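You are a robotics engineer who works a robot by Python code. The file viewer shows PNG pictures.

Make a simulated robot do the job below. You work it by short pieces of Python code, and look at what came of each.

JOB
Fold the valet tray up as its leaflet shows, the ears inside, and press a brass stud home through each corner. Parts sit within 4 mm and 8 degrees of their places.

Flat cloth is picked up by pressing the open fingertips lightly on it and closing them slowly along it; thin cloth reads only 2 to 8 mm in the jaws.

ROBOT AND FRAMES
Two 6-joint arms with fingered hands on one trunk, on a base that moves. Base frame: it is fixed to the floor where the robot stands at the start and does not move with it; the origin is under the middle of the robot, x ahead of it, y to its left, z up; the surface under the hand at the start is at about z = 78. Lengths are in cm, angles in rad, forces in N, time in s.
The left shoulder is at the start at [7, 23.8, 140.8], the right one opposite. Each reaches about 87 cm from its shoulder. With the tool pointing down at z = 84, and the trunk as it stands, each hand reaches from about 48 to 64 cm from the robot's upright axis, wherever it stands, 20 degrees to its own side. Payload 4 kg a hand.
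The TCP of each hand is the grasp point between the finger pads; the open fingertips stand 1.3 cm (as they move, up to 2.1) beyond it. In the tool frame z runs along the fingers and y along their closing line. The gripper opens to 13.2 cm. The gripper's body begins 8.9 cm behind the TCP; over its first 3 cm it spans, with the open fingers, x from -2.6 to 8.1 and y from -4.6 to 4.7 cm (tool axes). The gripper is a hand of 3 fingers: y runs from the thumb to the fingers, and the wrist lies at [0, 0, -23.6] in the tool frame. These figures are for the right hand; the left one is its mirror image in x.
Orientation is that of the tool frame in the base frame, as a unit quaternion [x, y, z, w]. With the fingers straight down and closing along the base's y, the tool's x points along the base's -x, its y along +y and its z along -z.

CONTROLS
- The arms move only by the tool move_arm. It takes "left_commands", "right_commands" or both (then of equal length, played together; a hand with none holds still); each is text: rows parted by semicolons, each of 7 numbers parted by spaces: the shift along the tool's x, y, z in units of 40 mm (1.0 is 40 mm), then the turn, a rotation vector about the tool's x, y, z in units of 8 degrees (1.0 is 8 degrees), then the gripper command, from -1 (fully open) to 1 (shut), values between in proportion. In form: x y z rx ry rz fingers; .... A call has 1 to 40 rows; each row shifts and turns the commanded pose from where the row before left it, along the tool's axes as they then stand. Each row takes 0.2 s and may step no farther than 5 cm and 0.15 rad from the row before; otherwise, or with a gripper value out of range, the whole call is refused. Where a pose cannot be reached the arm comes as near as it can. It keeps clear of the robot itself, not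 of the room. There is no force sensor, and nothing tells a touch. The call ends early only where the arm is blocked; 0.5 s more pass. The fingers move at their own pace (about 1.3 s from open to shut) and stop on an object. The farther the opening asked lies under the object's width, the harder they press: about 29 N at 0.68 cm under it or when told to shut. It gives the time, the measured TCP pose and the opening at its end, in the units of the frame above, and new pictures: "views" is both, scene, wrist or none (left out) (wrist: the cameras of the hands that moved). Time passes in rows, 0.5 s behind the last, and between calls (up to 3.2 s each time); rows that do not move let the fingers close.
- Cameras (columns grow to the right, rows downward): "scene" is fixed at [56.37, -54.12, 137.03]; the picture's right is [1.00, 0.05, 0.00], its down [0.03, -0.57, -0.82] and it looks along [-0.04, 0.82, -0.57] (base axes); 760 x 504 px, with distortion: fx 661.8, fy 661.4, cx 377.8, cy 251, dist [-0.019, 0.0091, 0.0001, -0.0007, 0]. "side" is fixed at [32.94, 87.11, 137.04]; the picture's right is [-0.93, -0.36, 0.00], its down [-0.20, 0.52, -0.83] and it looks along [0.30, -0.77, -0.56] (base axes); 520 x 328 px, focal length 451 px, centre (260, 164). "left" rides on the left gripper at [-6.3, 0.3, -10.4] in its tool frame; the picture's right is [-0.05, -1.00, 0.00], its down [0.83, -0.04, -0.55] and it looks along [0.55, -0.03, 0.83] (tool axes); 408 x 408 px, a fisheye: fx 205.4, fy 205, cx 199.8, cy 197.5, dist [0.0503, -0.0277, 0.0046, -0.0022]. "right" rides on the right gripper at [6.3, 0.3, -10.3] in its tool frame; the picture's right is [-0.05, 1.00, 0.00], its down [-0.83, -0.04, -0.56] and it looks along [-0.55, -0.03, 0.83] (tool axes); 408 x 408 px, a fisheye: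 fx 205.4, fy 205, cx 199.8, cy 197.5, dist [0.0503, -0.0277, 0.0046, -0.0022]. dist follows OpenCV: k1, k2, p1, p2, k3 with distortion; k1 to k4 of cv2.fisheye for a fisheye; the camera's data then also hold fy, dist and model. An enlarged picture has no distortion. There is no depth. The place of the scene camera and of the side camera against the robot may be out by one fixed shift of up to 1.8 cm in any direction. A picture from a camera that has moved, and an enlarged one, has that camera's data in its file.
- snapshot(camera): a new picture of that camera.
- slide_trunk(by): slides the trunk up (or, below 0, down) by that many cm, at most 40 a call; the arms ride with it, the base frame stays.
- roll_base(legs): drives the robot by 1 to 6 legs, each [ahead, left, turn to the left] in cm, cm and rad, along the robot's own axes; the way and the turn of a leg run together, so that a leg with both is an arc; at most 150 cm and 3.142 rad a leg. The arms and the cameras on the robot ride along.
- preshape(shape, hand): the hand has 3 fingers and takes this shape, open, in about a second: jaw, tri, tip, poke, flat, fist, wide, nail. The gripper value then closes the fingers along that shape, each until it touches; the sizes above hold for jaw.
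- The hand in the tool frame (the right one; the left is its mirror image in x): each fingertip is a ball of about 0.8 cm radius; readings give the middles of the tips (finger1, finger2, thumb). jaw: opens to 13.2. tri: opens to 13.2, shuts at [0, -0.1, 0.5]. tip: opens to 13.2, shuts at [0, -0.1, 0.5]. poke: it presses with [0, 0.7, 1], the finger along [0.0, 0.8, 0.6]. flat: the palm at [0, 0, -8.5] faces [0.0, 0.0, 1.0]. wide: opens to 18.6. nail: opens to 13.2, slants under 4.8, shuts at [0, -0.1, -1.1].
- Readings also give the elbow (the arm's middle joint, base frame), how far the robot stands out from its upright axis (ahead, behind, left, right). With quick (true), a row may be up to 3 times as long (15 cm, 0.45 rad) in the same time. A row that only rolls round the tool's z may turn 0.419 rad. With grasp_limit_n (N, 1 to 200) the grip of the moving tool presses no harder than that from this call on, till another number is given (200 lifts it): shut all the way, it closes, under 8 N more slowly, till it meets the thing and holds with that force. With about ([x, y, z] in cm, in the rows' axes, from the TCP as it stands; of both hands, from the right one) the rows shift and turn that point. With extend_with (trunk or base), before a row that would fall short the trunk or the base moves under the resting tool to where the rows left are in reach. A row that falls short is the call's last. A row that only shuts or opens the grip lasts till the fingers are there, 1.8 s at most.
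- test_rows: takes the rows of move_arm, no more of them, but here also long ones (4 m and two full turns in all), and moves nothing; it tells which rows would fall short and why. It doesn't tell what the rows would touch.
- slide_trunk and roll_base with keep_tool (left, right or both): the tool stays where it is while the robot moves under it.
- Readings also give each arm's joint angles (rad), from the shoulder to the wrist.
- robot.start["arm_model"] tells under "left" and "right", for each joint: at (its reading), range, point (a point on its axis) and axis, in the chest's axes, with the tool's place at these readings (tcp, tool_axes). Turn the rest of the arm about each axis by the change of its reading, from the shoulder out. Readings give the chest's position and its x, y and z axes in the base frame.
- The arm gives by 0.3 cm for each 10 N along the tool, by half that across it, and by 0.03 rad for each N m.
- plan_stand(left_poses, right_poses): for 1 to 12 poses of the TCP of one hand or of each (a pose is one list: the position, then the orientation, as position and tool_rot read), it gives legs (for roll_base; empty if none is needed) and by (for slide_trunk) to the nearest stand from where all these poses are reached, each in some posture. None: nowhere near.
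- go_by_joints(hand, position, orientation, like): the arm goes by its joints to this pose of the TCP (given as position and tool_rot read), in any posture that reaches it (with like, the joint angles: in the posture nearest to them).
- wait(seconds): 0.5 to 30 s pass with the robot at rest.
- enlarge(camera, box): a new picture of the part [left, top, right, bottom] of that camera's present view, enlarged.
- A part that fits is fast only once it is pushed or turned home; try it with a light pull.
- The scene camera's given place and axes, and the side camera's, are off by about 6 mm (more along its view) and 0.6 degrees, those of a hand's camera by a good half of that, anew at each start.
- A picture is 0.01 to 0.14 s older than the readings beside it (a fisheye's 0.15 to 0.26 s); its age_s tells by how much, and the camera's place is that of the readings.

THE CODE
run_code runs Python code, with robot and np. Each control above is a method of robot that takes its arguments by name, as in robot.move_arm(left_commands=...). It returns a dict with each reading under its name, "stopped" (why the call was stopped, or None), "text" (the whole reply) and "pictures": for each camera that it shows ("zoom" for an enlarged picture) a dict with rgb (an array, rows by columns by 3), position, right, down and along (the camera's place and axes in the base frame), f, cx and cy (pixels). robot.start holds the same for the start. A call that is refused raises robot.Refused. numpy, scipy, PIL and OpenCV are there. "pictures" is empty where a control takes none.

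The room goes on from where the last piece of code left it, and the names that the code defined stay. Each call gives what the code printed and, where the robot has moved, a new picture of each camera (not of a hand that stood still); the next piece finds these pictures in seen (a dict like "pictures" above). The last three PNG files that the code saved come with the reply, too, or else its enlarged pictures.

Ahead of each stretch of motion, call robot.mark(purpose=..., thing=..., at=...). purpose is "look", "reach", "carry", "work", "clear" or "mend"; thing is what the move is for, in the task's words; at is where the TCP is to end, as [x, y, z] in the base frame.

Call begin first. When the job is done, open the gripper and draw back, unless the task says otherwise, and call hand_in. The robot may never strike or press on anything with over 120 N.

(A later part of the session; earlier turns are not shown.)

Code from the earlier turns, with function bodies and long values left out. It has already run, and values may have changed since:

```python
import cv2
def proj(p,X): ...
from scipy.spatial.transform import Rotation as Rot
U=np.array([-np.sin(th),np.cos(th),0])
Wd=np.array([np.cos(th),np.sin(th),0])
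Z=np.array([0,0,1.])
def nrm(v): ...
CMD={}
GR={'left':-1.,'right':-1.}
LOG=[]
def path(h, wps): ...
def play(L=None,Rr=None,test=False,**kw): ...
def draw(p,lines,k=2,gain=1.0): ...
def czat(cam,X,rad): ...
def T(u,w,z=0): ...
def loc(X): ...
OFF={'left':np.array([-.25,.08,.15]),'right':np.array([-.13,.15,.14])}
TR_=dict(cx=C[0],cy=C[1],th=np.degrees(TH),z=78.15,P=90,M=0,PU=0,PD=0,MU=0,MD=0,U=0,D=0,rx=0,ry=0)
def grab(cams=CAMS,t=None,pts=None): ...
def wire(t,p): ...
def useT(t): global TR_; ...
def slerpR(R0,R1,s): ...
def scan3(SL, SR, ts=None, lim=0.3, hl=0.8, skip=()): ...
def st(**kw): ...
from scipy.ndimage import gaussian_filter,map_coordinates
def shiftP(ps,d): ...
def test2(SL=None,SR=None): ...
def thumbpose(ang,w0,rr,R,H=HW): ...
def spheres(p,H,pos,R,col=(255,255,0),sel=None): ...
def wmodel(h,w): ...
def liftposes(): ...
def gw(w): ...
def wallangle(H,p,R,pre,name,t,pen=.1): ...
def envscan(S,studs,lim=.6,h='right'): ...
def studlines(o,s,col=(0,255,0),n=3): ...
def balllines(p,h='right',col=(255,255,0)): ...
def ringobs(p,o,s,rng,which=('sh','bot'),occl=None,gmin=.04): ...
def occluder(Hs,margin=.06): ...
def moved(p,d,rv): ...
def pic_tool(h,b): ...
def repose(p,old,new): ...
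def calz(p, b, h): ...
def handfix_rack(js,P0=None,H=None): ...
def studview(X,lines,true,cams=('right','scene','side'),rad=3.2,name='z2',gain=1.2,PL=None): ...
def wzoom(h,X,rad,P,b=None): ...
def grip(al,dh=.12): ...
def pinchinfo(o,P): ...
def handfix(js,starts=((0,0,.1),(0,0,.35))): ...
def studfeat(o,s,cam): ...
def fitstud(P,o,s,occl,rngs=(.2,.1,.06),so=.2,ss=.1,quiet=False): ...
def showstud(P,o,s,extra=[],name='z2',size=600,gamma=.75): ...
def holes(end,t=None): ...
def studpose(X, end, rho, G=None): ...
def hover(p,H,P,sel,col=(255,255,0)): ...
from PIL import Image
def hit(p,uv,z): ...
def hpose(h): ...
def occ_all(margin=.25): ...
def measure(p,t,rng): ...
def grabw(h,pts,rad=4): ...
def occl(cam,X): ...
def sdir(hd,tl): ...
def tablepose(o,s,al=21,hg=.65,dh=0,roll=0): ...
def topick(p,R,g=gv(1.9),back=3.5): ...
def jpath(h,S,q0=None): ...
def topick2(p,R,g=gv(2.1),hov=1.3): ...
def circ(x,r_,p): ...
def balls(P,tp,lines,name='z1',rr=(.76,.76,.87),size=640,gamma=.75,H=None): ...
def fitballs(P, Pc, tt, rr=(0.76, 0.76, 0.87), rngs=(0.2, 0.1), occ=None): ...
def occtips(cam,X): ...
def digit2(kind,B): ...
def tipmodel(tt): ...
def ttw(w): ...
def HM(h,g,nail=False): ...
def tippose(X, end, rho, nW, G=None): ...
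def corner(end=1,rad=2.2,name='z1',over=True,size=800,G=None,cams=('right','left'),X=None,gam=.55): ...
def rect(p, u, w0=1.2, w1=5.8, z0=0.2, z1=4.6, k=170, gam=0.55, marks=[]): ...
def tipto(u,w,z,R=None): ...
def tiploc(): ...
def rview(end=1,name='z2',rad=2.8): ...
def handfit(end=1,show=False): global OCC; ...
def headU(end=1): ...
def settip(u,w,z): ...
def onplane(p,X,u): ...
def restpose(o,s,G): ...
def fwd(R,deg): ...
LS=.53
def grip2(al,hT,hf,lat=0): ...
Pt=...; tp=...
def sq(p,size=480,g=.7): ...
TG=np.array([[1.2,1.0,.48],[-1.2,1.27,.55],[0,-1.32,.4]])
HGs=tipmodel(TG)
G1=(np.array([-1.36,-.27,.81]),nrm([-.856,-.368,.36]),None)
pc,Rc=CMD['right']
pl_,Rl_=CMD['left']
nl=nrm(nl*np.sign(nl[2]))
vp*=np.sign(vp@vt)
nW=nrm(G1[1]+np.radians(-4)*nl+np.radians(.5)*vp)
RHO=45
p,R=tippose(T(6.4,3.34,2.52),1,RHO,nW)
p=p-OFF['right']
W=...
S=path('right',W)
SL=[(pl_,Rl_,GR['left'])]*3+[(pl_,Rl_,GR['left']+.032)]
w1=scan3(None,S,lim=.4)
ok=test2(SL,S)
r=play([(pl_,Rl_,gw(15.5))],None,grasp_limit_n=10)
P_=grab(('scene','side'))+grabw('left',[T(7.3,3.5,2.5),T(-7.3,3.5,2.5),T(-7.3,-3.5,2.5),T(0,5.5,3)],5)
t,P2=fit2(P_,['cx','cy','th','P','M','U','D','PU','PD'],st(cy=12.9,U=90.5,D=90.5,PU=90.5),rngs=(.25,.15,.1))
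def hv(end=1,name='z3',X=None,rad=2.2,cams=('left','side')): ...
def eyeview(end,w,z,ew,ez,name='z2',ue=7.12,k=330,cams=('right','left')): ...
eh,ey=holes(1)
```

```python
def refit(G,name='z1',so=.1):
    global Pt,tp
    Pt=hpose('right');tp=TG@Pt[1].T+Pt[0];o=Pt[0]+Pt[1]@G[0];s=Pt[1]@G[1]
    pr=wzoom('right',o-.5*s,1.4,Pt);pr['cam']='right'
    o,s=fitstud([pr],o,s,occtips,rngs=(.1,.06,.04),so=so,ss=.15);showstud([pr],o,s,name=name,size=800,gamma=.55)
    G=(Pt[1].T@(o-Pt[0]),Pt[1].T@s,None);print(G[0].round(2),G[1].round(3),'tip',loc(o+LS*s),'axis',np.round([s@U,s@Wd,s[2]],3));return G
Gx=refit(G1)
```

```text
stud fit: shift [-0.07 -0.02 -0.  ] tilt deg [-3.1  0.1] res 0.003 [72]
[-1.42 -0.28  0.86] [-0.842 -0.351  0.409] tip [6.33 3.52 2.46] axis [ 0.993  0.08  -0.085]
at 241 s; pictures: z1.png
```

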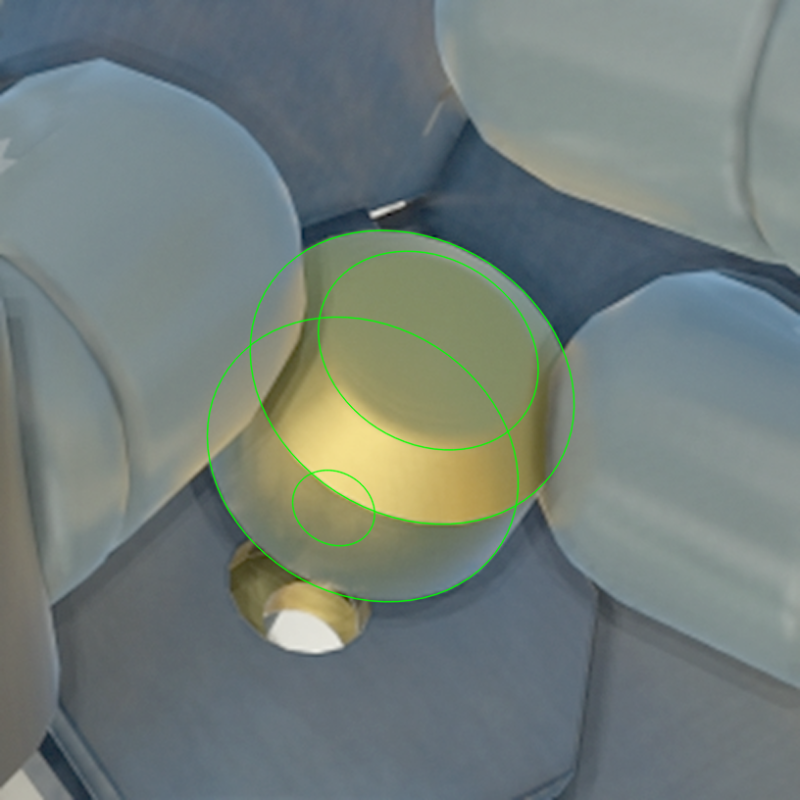

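```python
G1=Gx
def earimg(end,ue,k=120):
    p=wzoom('right',T(end*ue,2.8,2.8),2.8,hpose('right'));ws=np.arange(1.0,4.2,1/k);zs=np.arange(4.7,1.0,-1/k);Wg,Zg=np.meshgrid(ws,zs)
    q=proj(p,(T(end*ue,0,0)+Wg[...,None]*Wd+Zg[...,None]*Z).reshape(-1,3)).reshape(Wg.shape+(2,)).astype(np.float32)
    return cv2.remap(np.sqrt(p['rgb'].astype(np.float32)),q[...,0],q[...,1],cv2.INTER_CUBIC)
def gimg(a): a=gaussian_filter(a.sum(2),1.5);g=np.hypot(*np.gradient(a));return np.minimum(g,np.percentile(g,97)).astype(np.float32)
def earshift(ref,cur,box=(1.7,2.9,2.2,4.2),k=120):
    x0,x1=int((box[0]-1)*k),int((box[1]-1)*k);y0,y1=int((4.7-box[3])*k),int((4.7-box[2])*k)
    m=cv2.matchTemplate(gimg(cur),gimg(ref)[y0:y1,x0:x1],cv2.TM_CCOEFF_NORMED);j,i=np.unravel_index(m.argmax(),m.shape)
    return np.array([(i-x0)/k,-(j-y0)/k]).round(3),round(float(m.max()),2)
UE=7.06;REF=earimg(1,UE);EY=np.array([3.39,2.34]);EH=np.array([3.483,2.425])
Rc=CMD['right'][1];ax=nrm(np.cross(Rc@G1[1],U));R=Rot.from_rotvec(ax*np.radians(2.5)).as_matrix()@Rc
S=path('right',[(2,tipto(6.7,3.40,2.36,R),R,None),(2,tipto(6.95,3.40,2.36,R),R,None),(1,None,None,None)])
print(scan3(None,S,lim=.15))
robot.mark(purpose='work',thing='brass stud into the first corner',at=list(map(float,S[-1][0])))
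r=play(None,S);Gx=refit(G1,so=.05);cur=earimg(1,UE);sh,sc_=earshift(REF,cur);print(sh,sc_,'eyelet now',EY+sh)
Image.fromarray(np.clip(np.hstack([REF,cur])*20,0,255).astype(np.uint8)).save('z2.png');hv()
```

```text
0 {'r': {'P': (0.11, 'Tnail')}} (1.84, 'Tdist', 'Tnail')
1 {'r': {'P': (0.14, 'Tnail')}} (1.67, 'Tdist', 'Tnail')
2 {'r': {'P': (0.14, 'Tnail')}} (1.52, 'Tdist', 'Tnail')
3 {'r': {'P': (0.14, 'Tnail')}} (1.43, 'Tdist', 'Tnail')
4 {'r': {'P': (0.14, 'Tnail')}} (1.43, 'Tdist', 'Tnail')
0.11
t 242.7 stopped None base [-2.07, 6.92, 0.35] chest [-1.55, 6.93, 128.75]
left [40.61 17.54 80.46] err [ 0.21 -0.24  0.26] rot [0.  0.2 0.1] w 15.82 [[-1.25, 8.31, 0.05], [1.15, 8.18, -0.04], [-0.03, -8.52, -0.28]] [0.269, -0.129, 0.0, 1.061, 1.068, -1.627, -0.272]
right [35.87 15.68 81.16] err [ 0.49 -0.3   0.3 ] rot [0.1 0.1 0.1] w 0.87 [[1.17, 1.03, 0.35], [-1.16, 1.24, 0.55], [0.01, -1.29, 0.4]] [0.014, -0.065, 0.0, 1.655, 0.78, -1.803, 1.424]
stud fit: shift [-0. -0. -0.] tilt deg [0.1 0. ] res 0.003 [73]
[-1.42 -0.28  0.86] [-0.842 -0.352  0.408] tip [6.95 3.4  2.36] axis [ 0.997  0.05  -0.053]
[-0.025  0.083] 0.88 eyelet now [3.365 2.423]
at 243 s; pictures: scene, right, side, z1.png, z2.png, z3.png
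```

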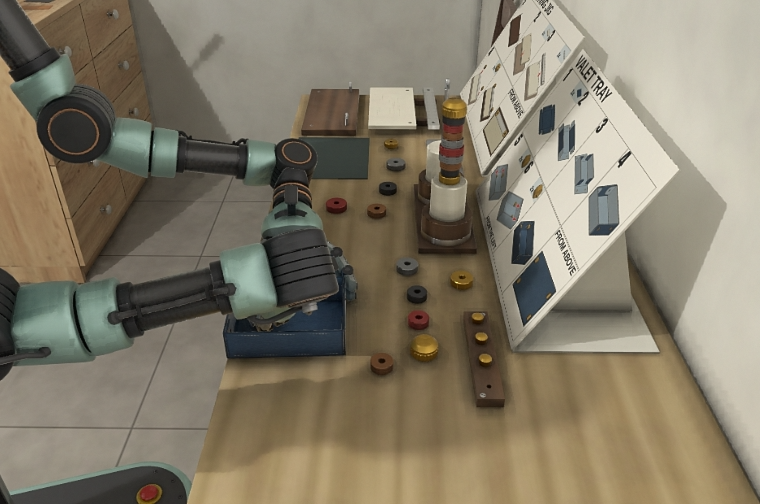

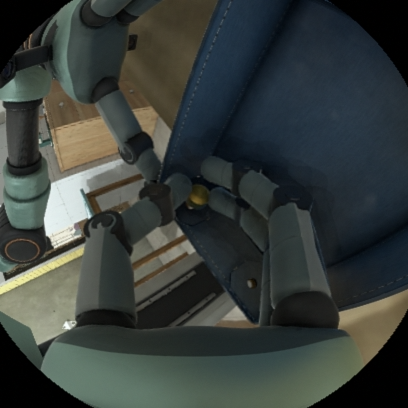

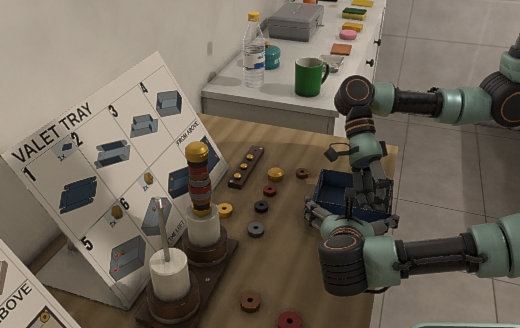

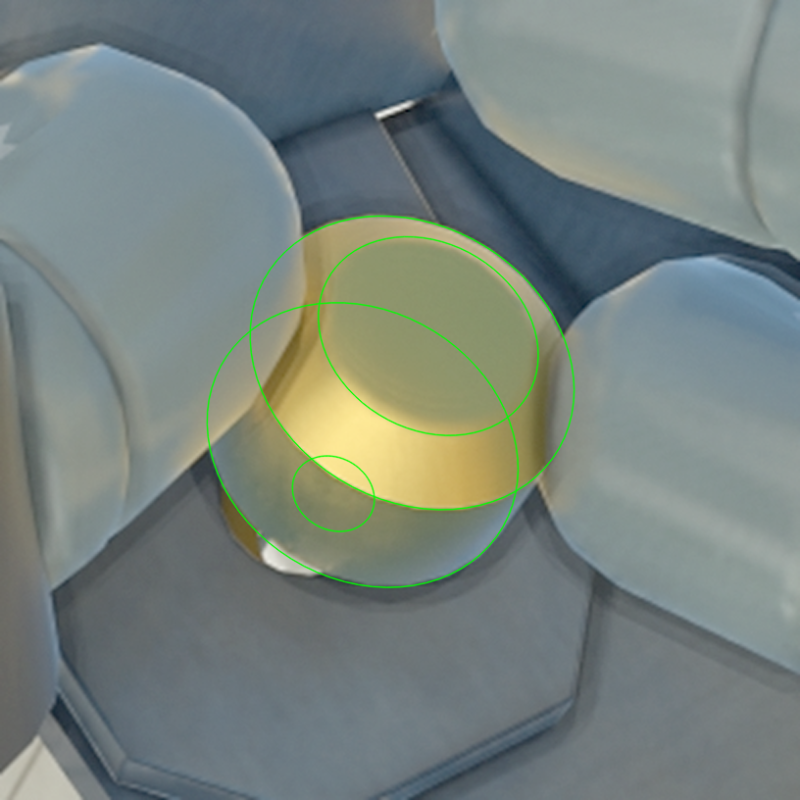

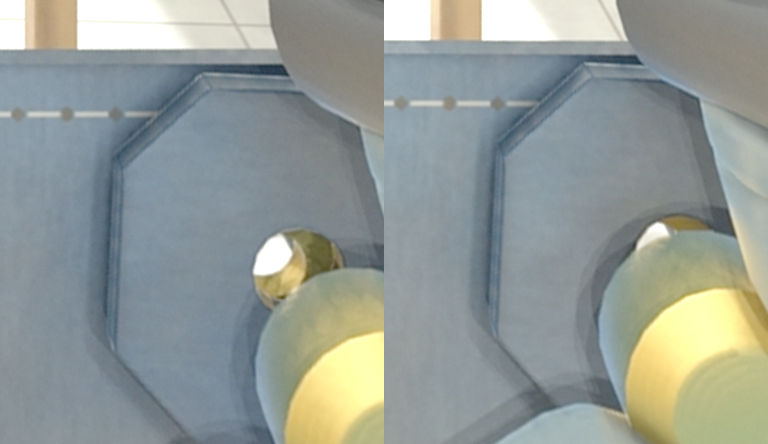

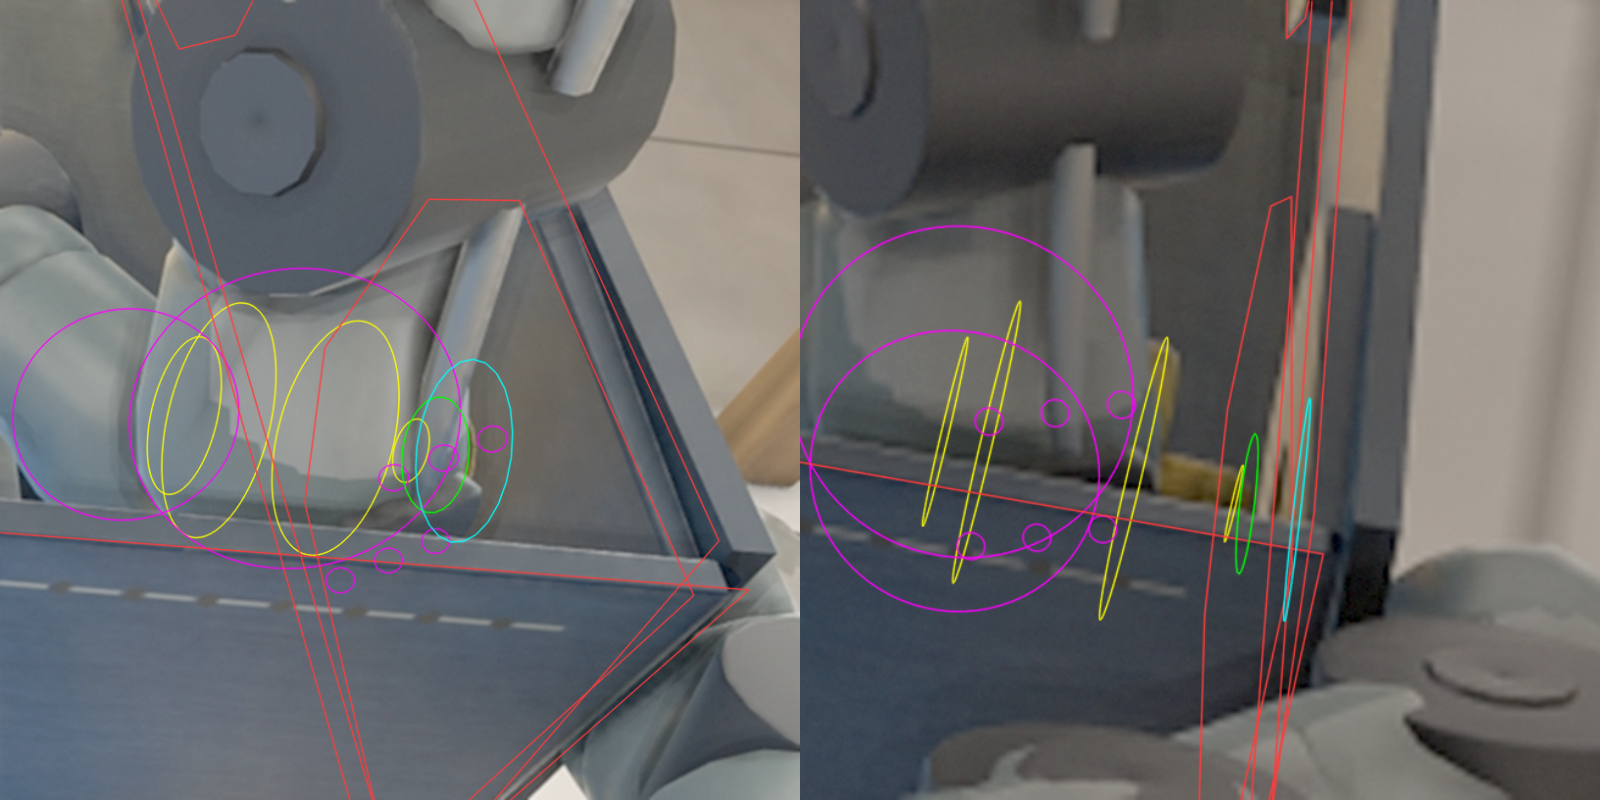

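```python
UE=7.14
S=path('right',[(3,tipto(7.54,3.395,2.38),None,None),(1,None,None,None)])
r=play(None,S);Gx=refit(G1,so=.05);cur=earimg(1,7.06);sh,sc_=earshift(REF,cur);print(sh,sc_)
hv()
```

```text
t 243.7 stopped None base [-2.07, 6.92, 0.35] chest [-1.56, 6.94, 128.75]
left [40.61 17.54 80.46] err [ 0.21 -0.24  0.26] rot [0.  0.1 0.1] w 15.83 [[-1.25, 8.31, 0.05], [1.22, 7.94, 0.11], [-0.03, -8.52, -0.28]] [0.269, -0.129, 0.0, 1.061, 1.068, -1.627, -0.272]
right [35.31 15.8  81.07] err [ 0.52 -0.12  0.19] rot [0.1 0.1 0.1] w 0.87 [[1.17, 1.03, 0.35], [-1.16, 1.24, 0.55], [0.01, -1.29, 0.4]] [-0.003, -0.072, 0.0, 1.676, 0.775, -1.806, 1.426]
stud fit: shift [-0.01  0.   -0.  ] tilt deg [-0.5  0.6] res 0.003 [73]
[-1.42 -0.29  0.88] [-0.835 -0.357  0.419] tip [7.55 3.42 2.38] axis [ 0.996  0.064 -0.056]
[-0.067  0.108] 0.75
at 244 s; pictures: scene, right, side, z1.png, z3.png
```

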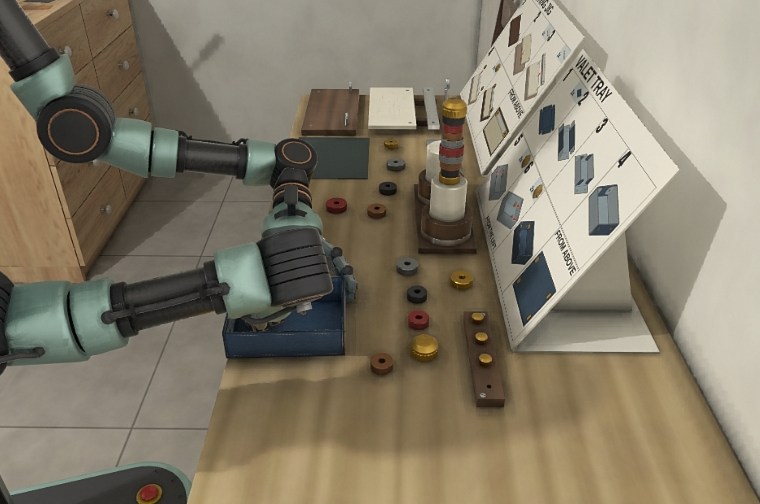

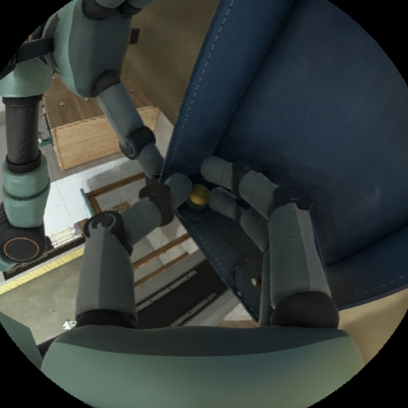

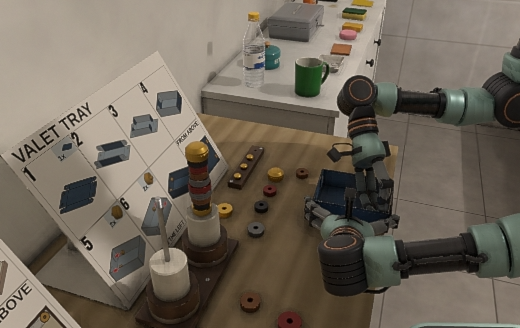

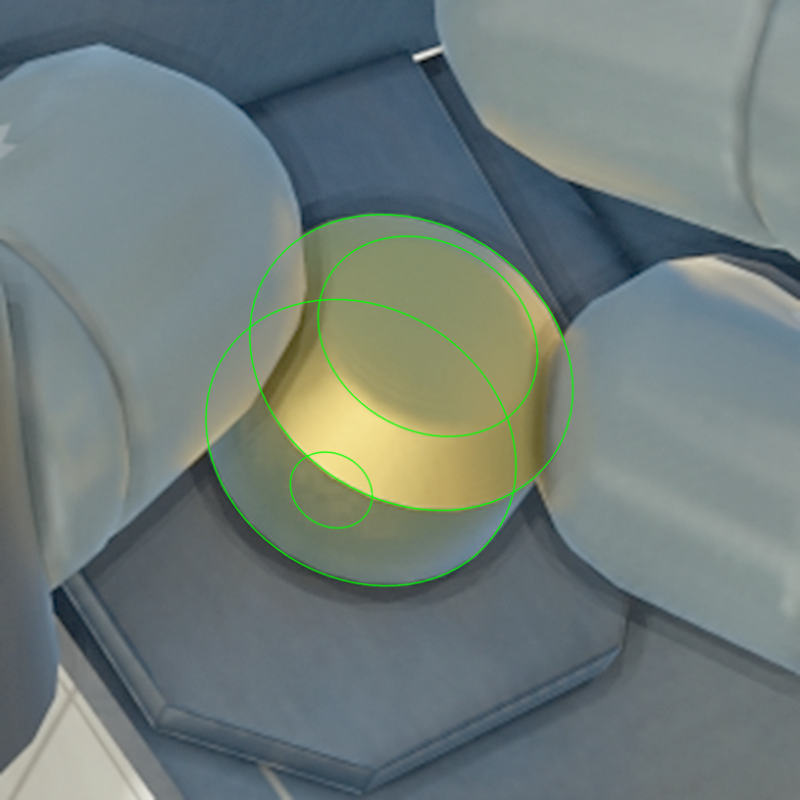

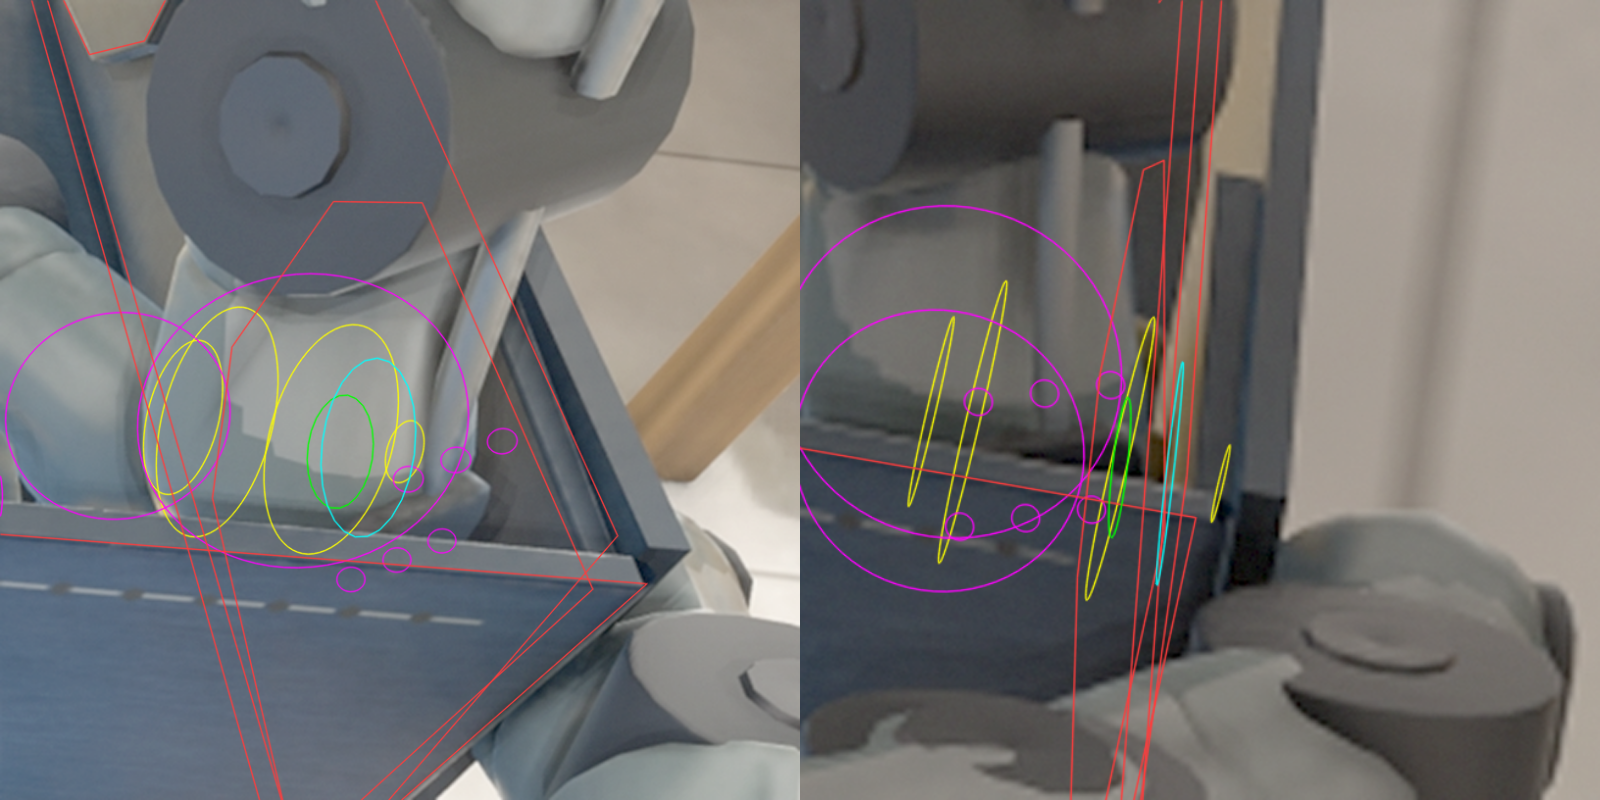

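```python
S=path('right',[(3,tipto(7.92,3.39,2.385),None,None),(1,None,None,None)])
r=play(None,S);Gx=refit(G1,so=.1);cur=earimg(1,7.06);sh,sc_=earshift(REF,cur);print(sh,sc_)
corner(cams=('left','side'),rad=1.8,name='z3',over=False,X=T(7.1,3.4,2.4));None
```

```text
t 245.0 stopped None base [-2.07, 6.92, 0.35] chest [-1.55, 6.93, 128.75]
left [40.65 17.59 80.37] err [ 0.25 -0.19  0.17] rot [0.1 0.3 0.1] w 15.6 [[-1.2, 8.39, 0.04], [1.17, 8.24, -0.07], [0.01, -8.83, -0.39]] [0.269, -0.129, 0.0, 1.061, 1.066, -1.628, -0.271]
right [35.01 15.62 81.07] err [ 0.59 -0.26  0.19] rot [0.1 0.1 0.1] w 0.85 [[1.17, 1.03, 0.35], [-1.16, 1.24, 0.55], [0.01, -1.29, 0.4]] [-0.014, -0.073, 0.0, 1.686, 0.771, -1.808, 1.424]
stud fit: shift [-0.01  0.   -0.03] tilt deg [ 2.3 -0.1] res 0.003 [73]
[-1.43 -0.27  0.86] [-0.853 -0.365  0.373] tip [7.93 3.36 2.4 ] axis [ 0.999  0.028 -0.02 ]
[-0.15  0.25] 0.67
at 245 s; pictures: scene, right, side, z1.png, z3.png
```

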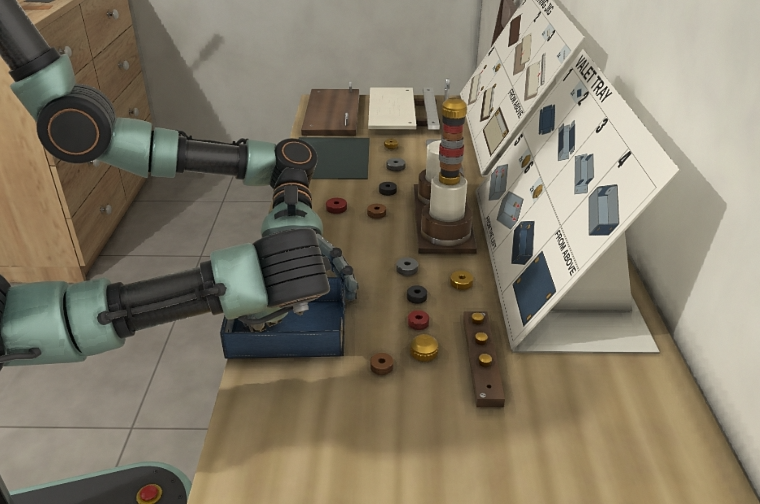

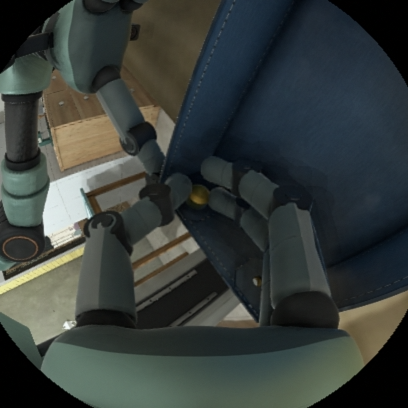

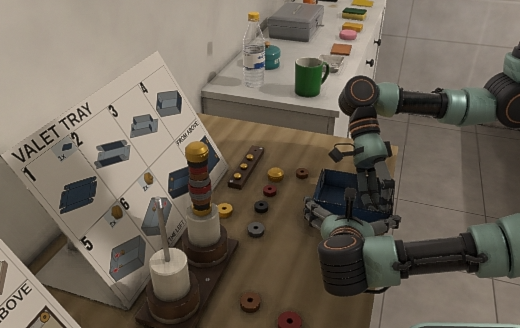

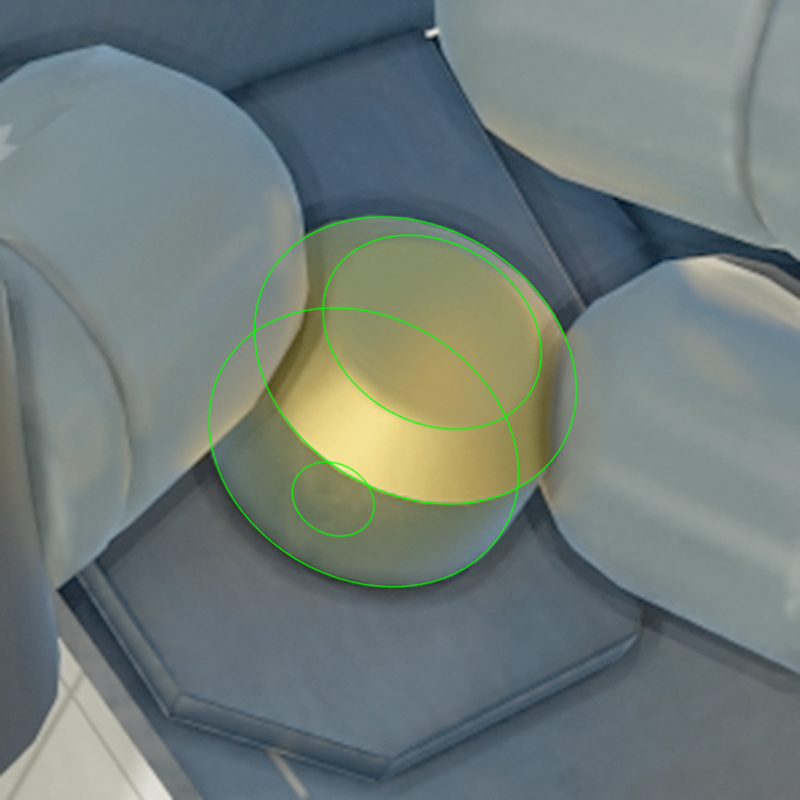

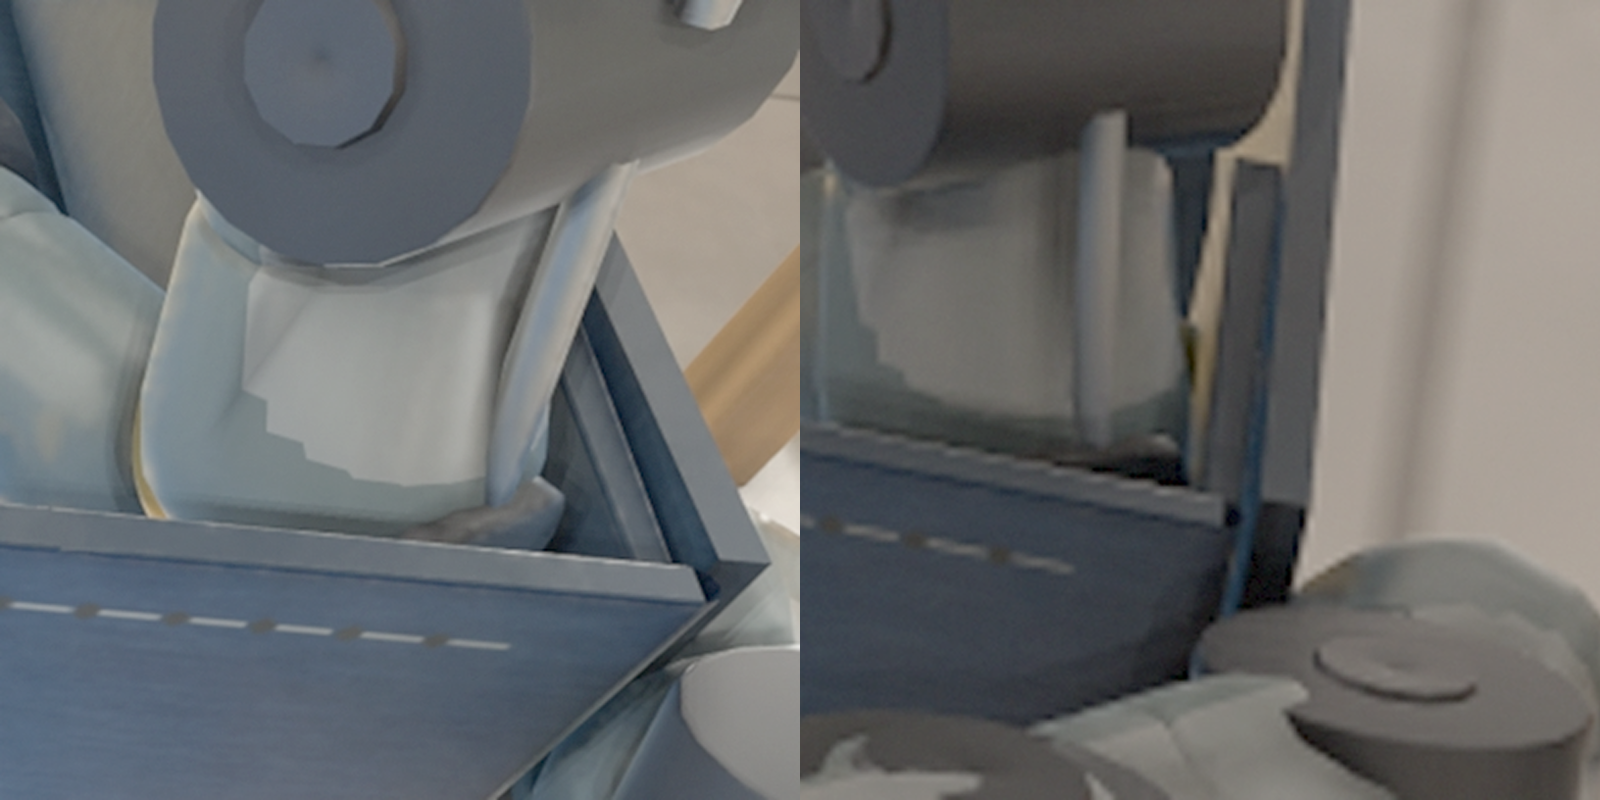

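```python
S=path('right',[(1,tipto(8.0,3.39,2.385),None,None),(3,tipto(7.55,3.39,2.385),None,None),(1,None,None,None)])
r=play(None,S);Gx=refit(Gx,so=.1);cur=earimg(1,7.06);sh,sc_=earshift(REF,cur);print(sh,sc_)
corner(cams=('left','side'),rad=1.8,name='z3',over=False,X=T(7.1,3.4,2.4));None
```

```text
t 246.5 stopped None base [-2.07, 6.92, 0.35] chest [-1.56, 6.93, 128.75]
left [40.66 17.6  80.38] err [ 0.26 -0.18  0.18] rot [0.1 0.3 0. ] w 15.61 [[-1.17, 8.25, 0.02], [1.17, 8.24, -0.07], [0.01, -8.76, -0.43]] [0.271, -0.129, 0.0, 1.061, 1.066, -1.628, -0.271]
right [35.18 15.62 81.19] err [ 0.39 -0.29  0.31] rot [0.1 0.1 0.1] w 0.79 [[1.23, 0.87, 0.37], [-1.16, 1.24, 0.55], [0.01, -1.29, 0.4]] [-0.005, -0.072, 0.0, 1.677, 0.773, -1.808, 1.424]
stud fit: shift [-0.02 -0.   -0.  ] tilt deg [-1.9 -0.5] res 0.003 [71]
[-1.45 -0.26  0.89] [-0.848 -0.346  0.401] tip [7.58 3.37 2.36] axis [ 0.998  0.039 -0.053]
[-0.108  0.092] 0.7
at 246 s; pictures: scene, side, z1.png, z3.png
```

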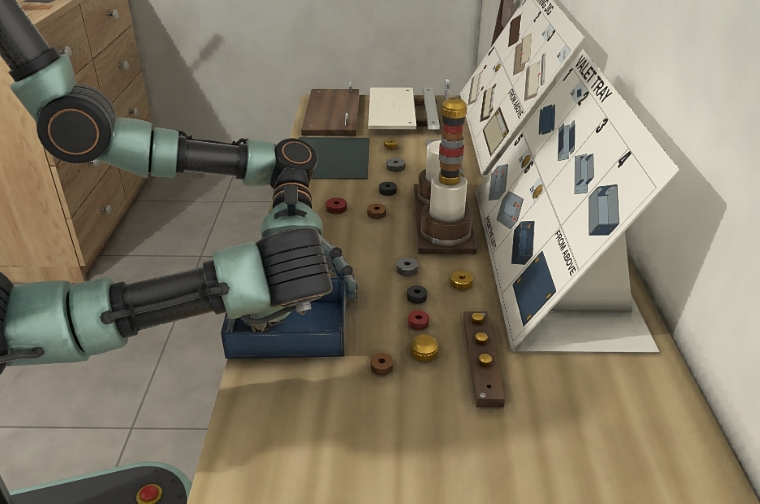

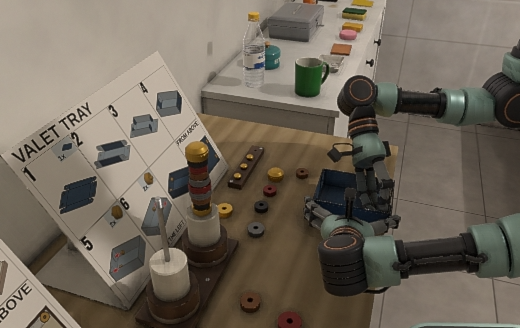

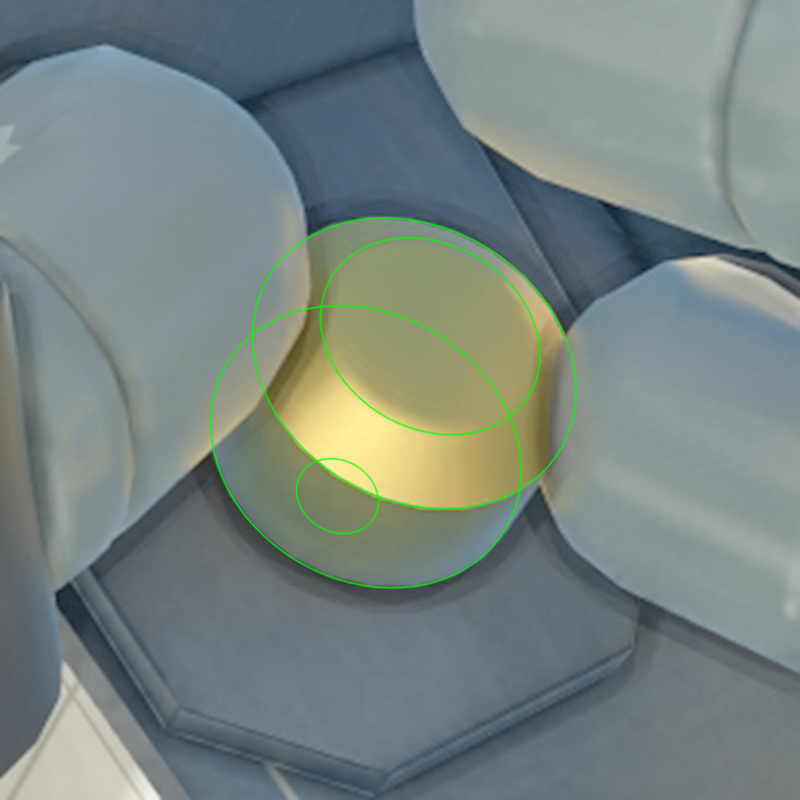

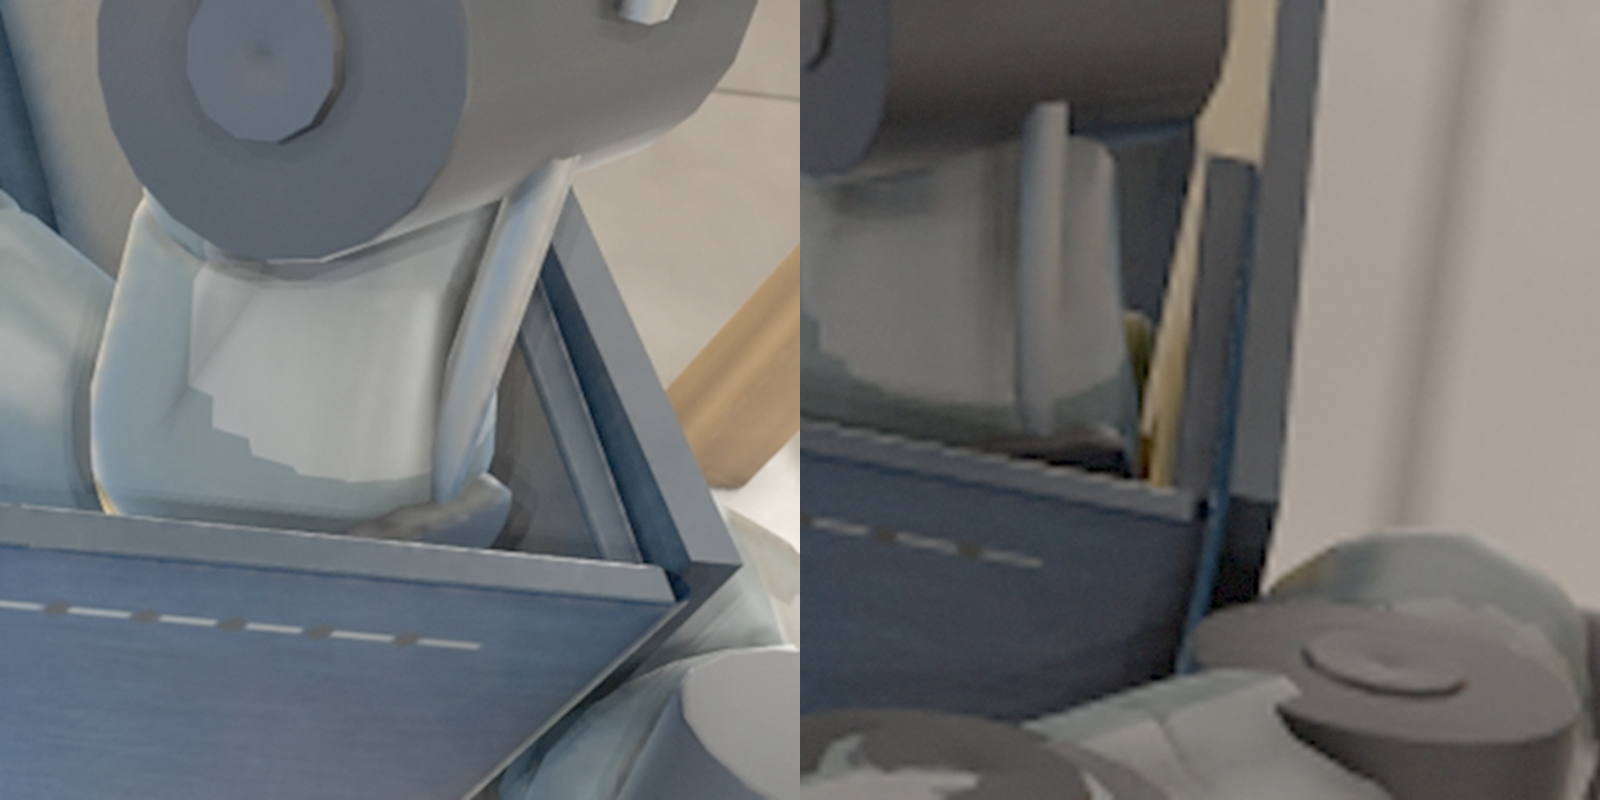

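```python
S=path('right',[(2,tipto(7.8,3.36,2.385),None,None),(3,tipto(8.0,3.36,2.385),None,None),(2,None,None,None)])
SL=[(pl_,Rl_,gw(15.0))]
r=play(SL,S,grasp_limit_n=22);Gx=refit(Gx,so=.1);cur=earimg(1,7.06);sh,sc_=earshift(REF,cur);print(sh,sc_)
corner(cams=('left','side'),rad=1.8,name='z3',over=False,X=T(7.1,3.4,2.4));None
```

```text
t 248.4 stopped None base [-2.07, 6.92, 0.35] chest [-1.56, 6.94, 128.75]
left [40.63 17.63 80.39] err [ 0.23 -0.15  0.19] rot [0.1 0.1 0.1] w 15.11 [[-1.12, 8.15, 0.16], [1.2, 7.89, 0.23], [-0.02, -8.61, -0.3]] [0.267, -0.129, 0.0, 1.063, 1.068, -1.628, -0.272]
right [34.83 15.62 81.24] err [ 0.49 -0.22  0.36] rot [0.1 0.1 0.1] w 0.58 [[1.17, 0.6, 0.43], [-1.15, 1.41, 0.59], [-0.04, -1.2, 0.37]] [-0.016, -0.075, 0.0, 1.689, 0.771, -1.808, 1.424]
stud fit: shift [ 0.06 -0.04 -0.08] tilt deg [1.8 0.9] res 0.003 [68]
[-1.42 -0.18  0.87] [-0.85  -0.37   0.376] tip [7.97 3.3  2.32] axis [ 0.999  0.035 -0.018]
[-0.283  0.242] 0.65
at 248 s; pictures: scene, right, left, side, z1.png, z3.png
```

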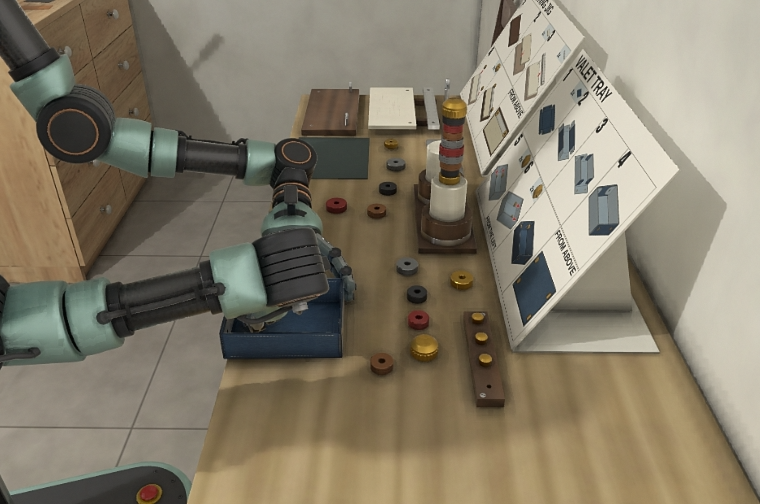

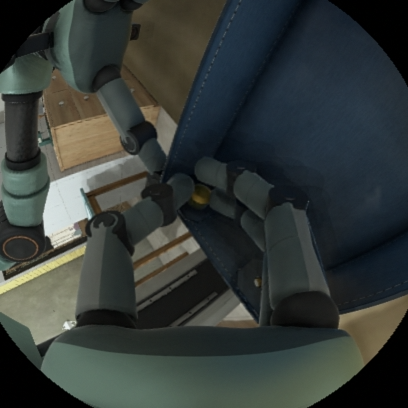

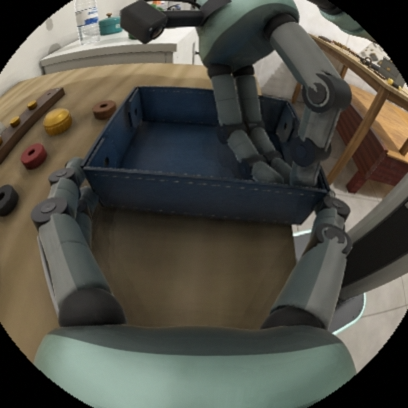

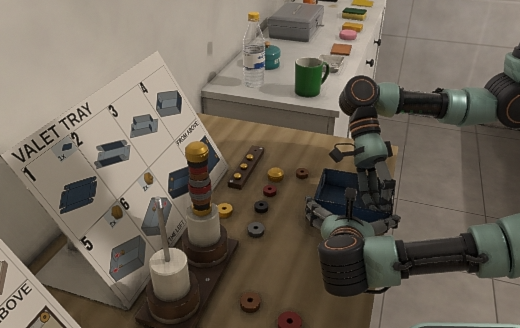

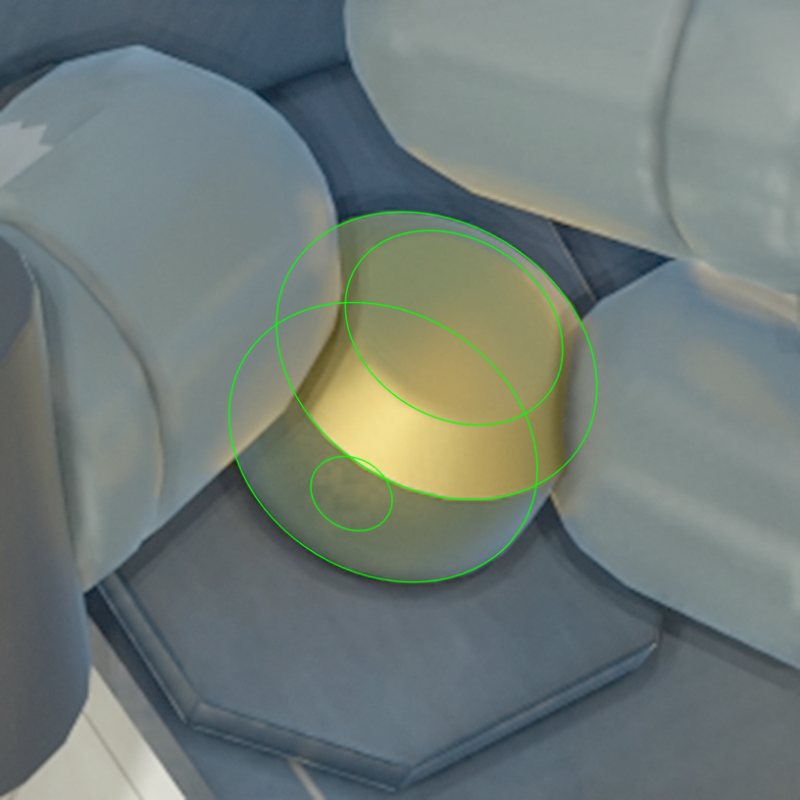

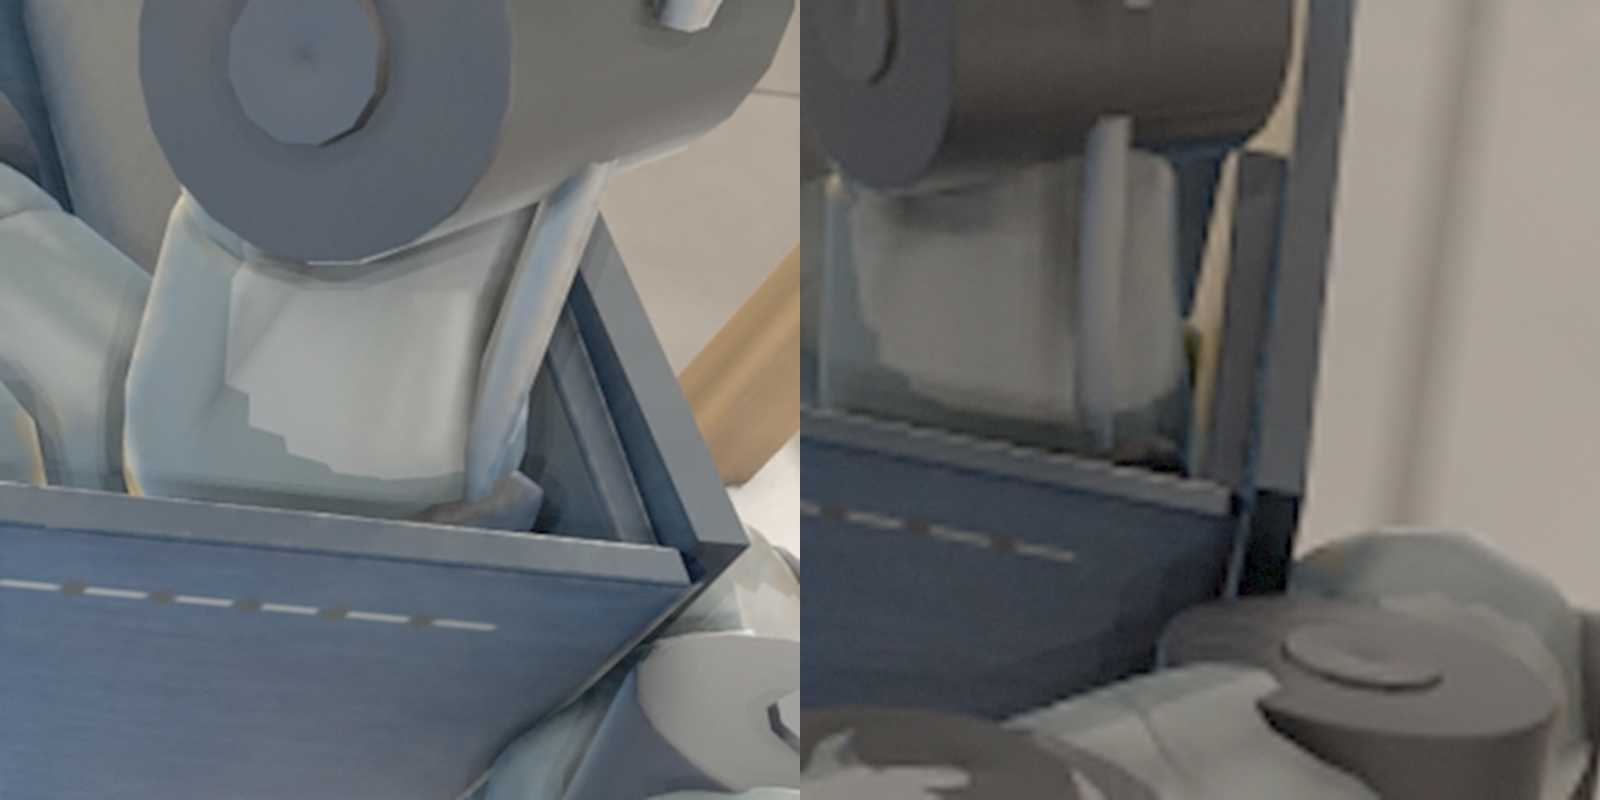

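```python
S=path('right',[(2,tipto(8.27,3.33,2.385),None,None),(1,None,None,None)])
r=play(None,S);cur=earimg(1,7.06);print(earshift(REF,cur))
A=[sq(p,600,.55) for p in corner(cams=('right','left','side'),rad=1.8,name='z3',over=False,X=T(7.1,3.4,2.4),size=600)]
S=path('right',[(4,tipto(7.6,3.33,2.385),None,None),(1,None,None,None)])
r=play(None,S,grasp_limit_n=5);Gx=refit(Gx,so=.1);cur=earimg(1,7.06);print(earshift(REF,cur))
B=[sq(p,600,.55) for p in corner(cams=('right','left','side'),rad=1.8,name='z3',over=False,X=T(7.1,3.4,2.4),size=600)]
Image.fromarray(np.vstack([np.hstack(A),np.hstack(B)])).save('z3.png')
```

```text
t 249.5 stopped None base [-2.07, 6.92, 0.35] chest [-1.57, 6.93, 128.75]
left [40.5  17.67 80.45] err [ 0.1  -0.11  0.25] rot [ 0.1  0.4 -0.1] w 14.28 [[-1.2, 7.76, 0.22], [1.21, 7.72, 0.29], [-0.05, -8.61, -0.17]] [0.269, -0.127, 0.0, 1.063, 1.066, -1.634, -0.271]
right [34.65 15.47 81.24] err [ 0.58 -0.31  0.36] rot [-0.  -0.  -0.1] w 0.65 [[1.2, 0.99, 0.43], [-1.16, 1.47, 0.63], [-0.02, -1.11, 0.34]] [-0.024, -0.075, 0.0, 1.7, 0.771, -1.808, 1.426]
(array([-0.408,  0.5  ]), 0.38)
t 251.1 stopped None base [-2.07, 6.92, 0.35] chest [-1.55, 6.93, 128.75]
left [40.65 17.52 80.37] err [ 0.25 -0.26  0.17] rot [-0.1  0.3 -0.2] w 15.04 [[-1.2, 8.23, 0.02], [1.21, 8.33, -0.01], [0.01, -8.35, -0.07]] [0.271, -0.127, 0.0, 1.059, 1.068, -1.63, -0.272]
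right [35.18 15.56 81.21] err [ 0.44 -0.29  0.33] rot [0.1 0.1 0.1] w 0.62 [[1.26, 0.88, 0.53], [-1.2, 1.39, 0.58], [0.03, -1.22, 0.37]] [-0.007, -0.068, 0.0, 1.681, 0.777, -1.808, 1.426]
stud fit: shift [-0.04 -0.03 -0.01] tilt deg [-1.   6.1] res 0.004 [73]
[-1.43 -0.24  0.9 ] [-0.792 -0.453  0.41 ] tip [7.61 3.37 2.37] axis [0.991 0.133 0.025]
(array([-0.15 ,  0.275]), 0.52)
at 251 s; pictures: scene, right, side, z1.png, z3.png
```

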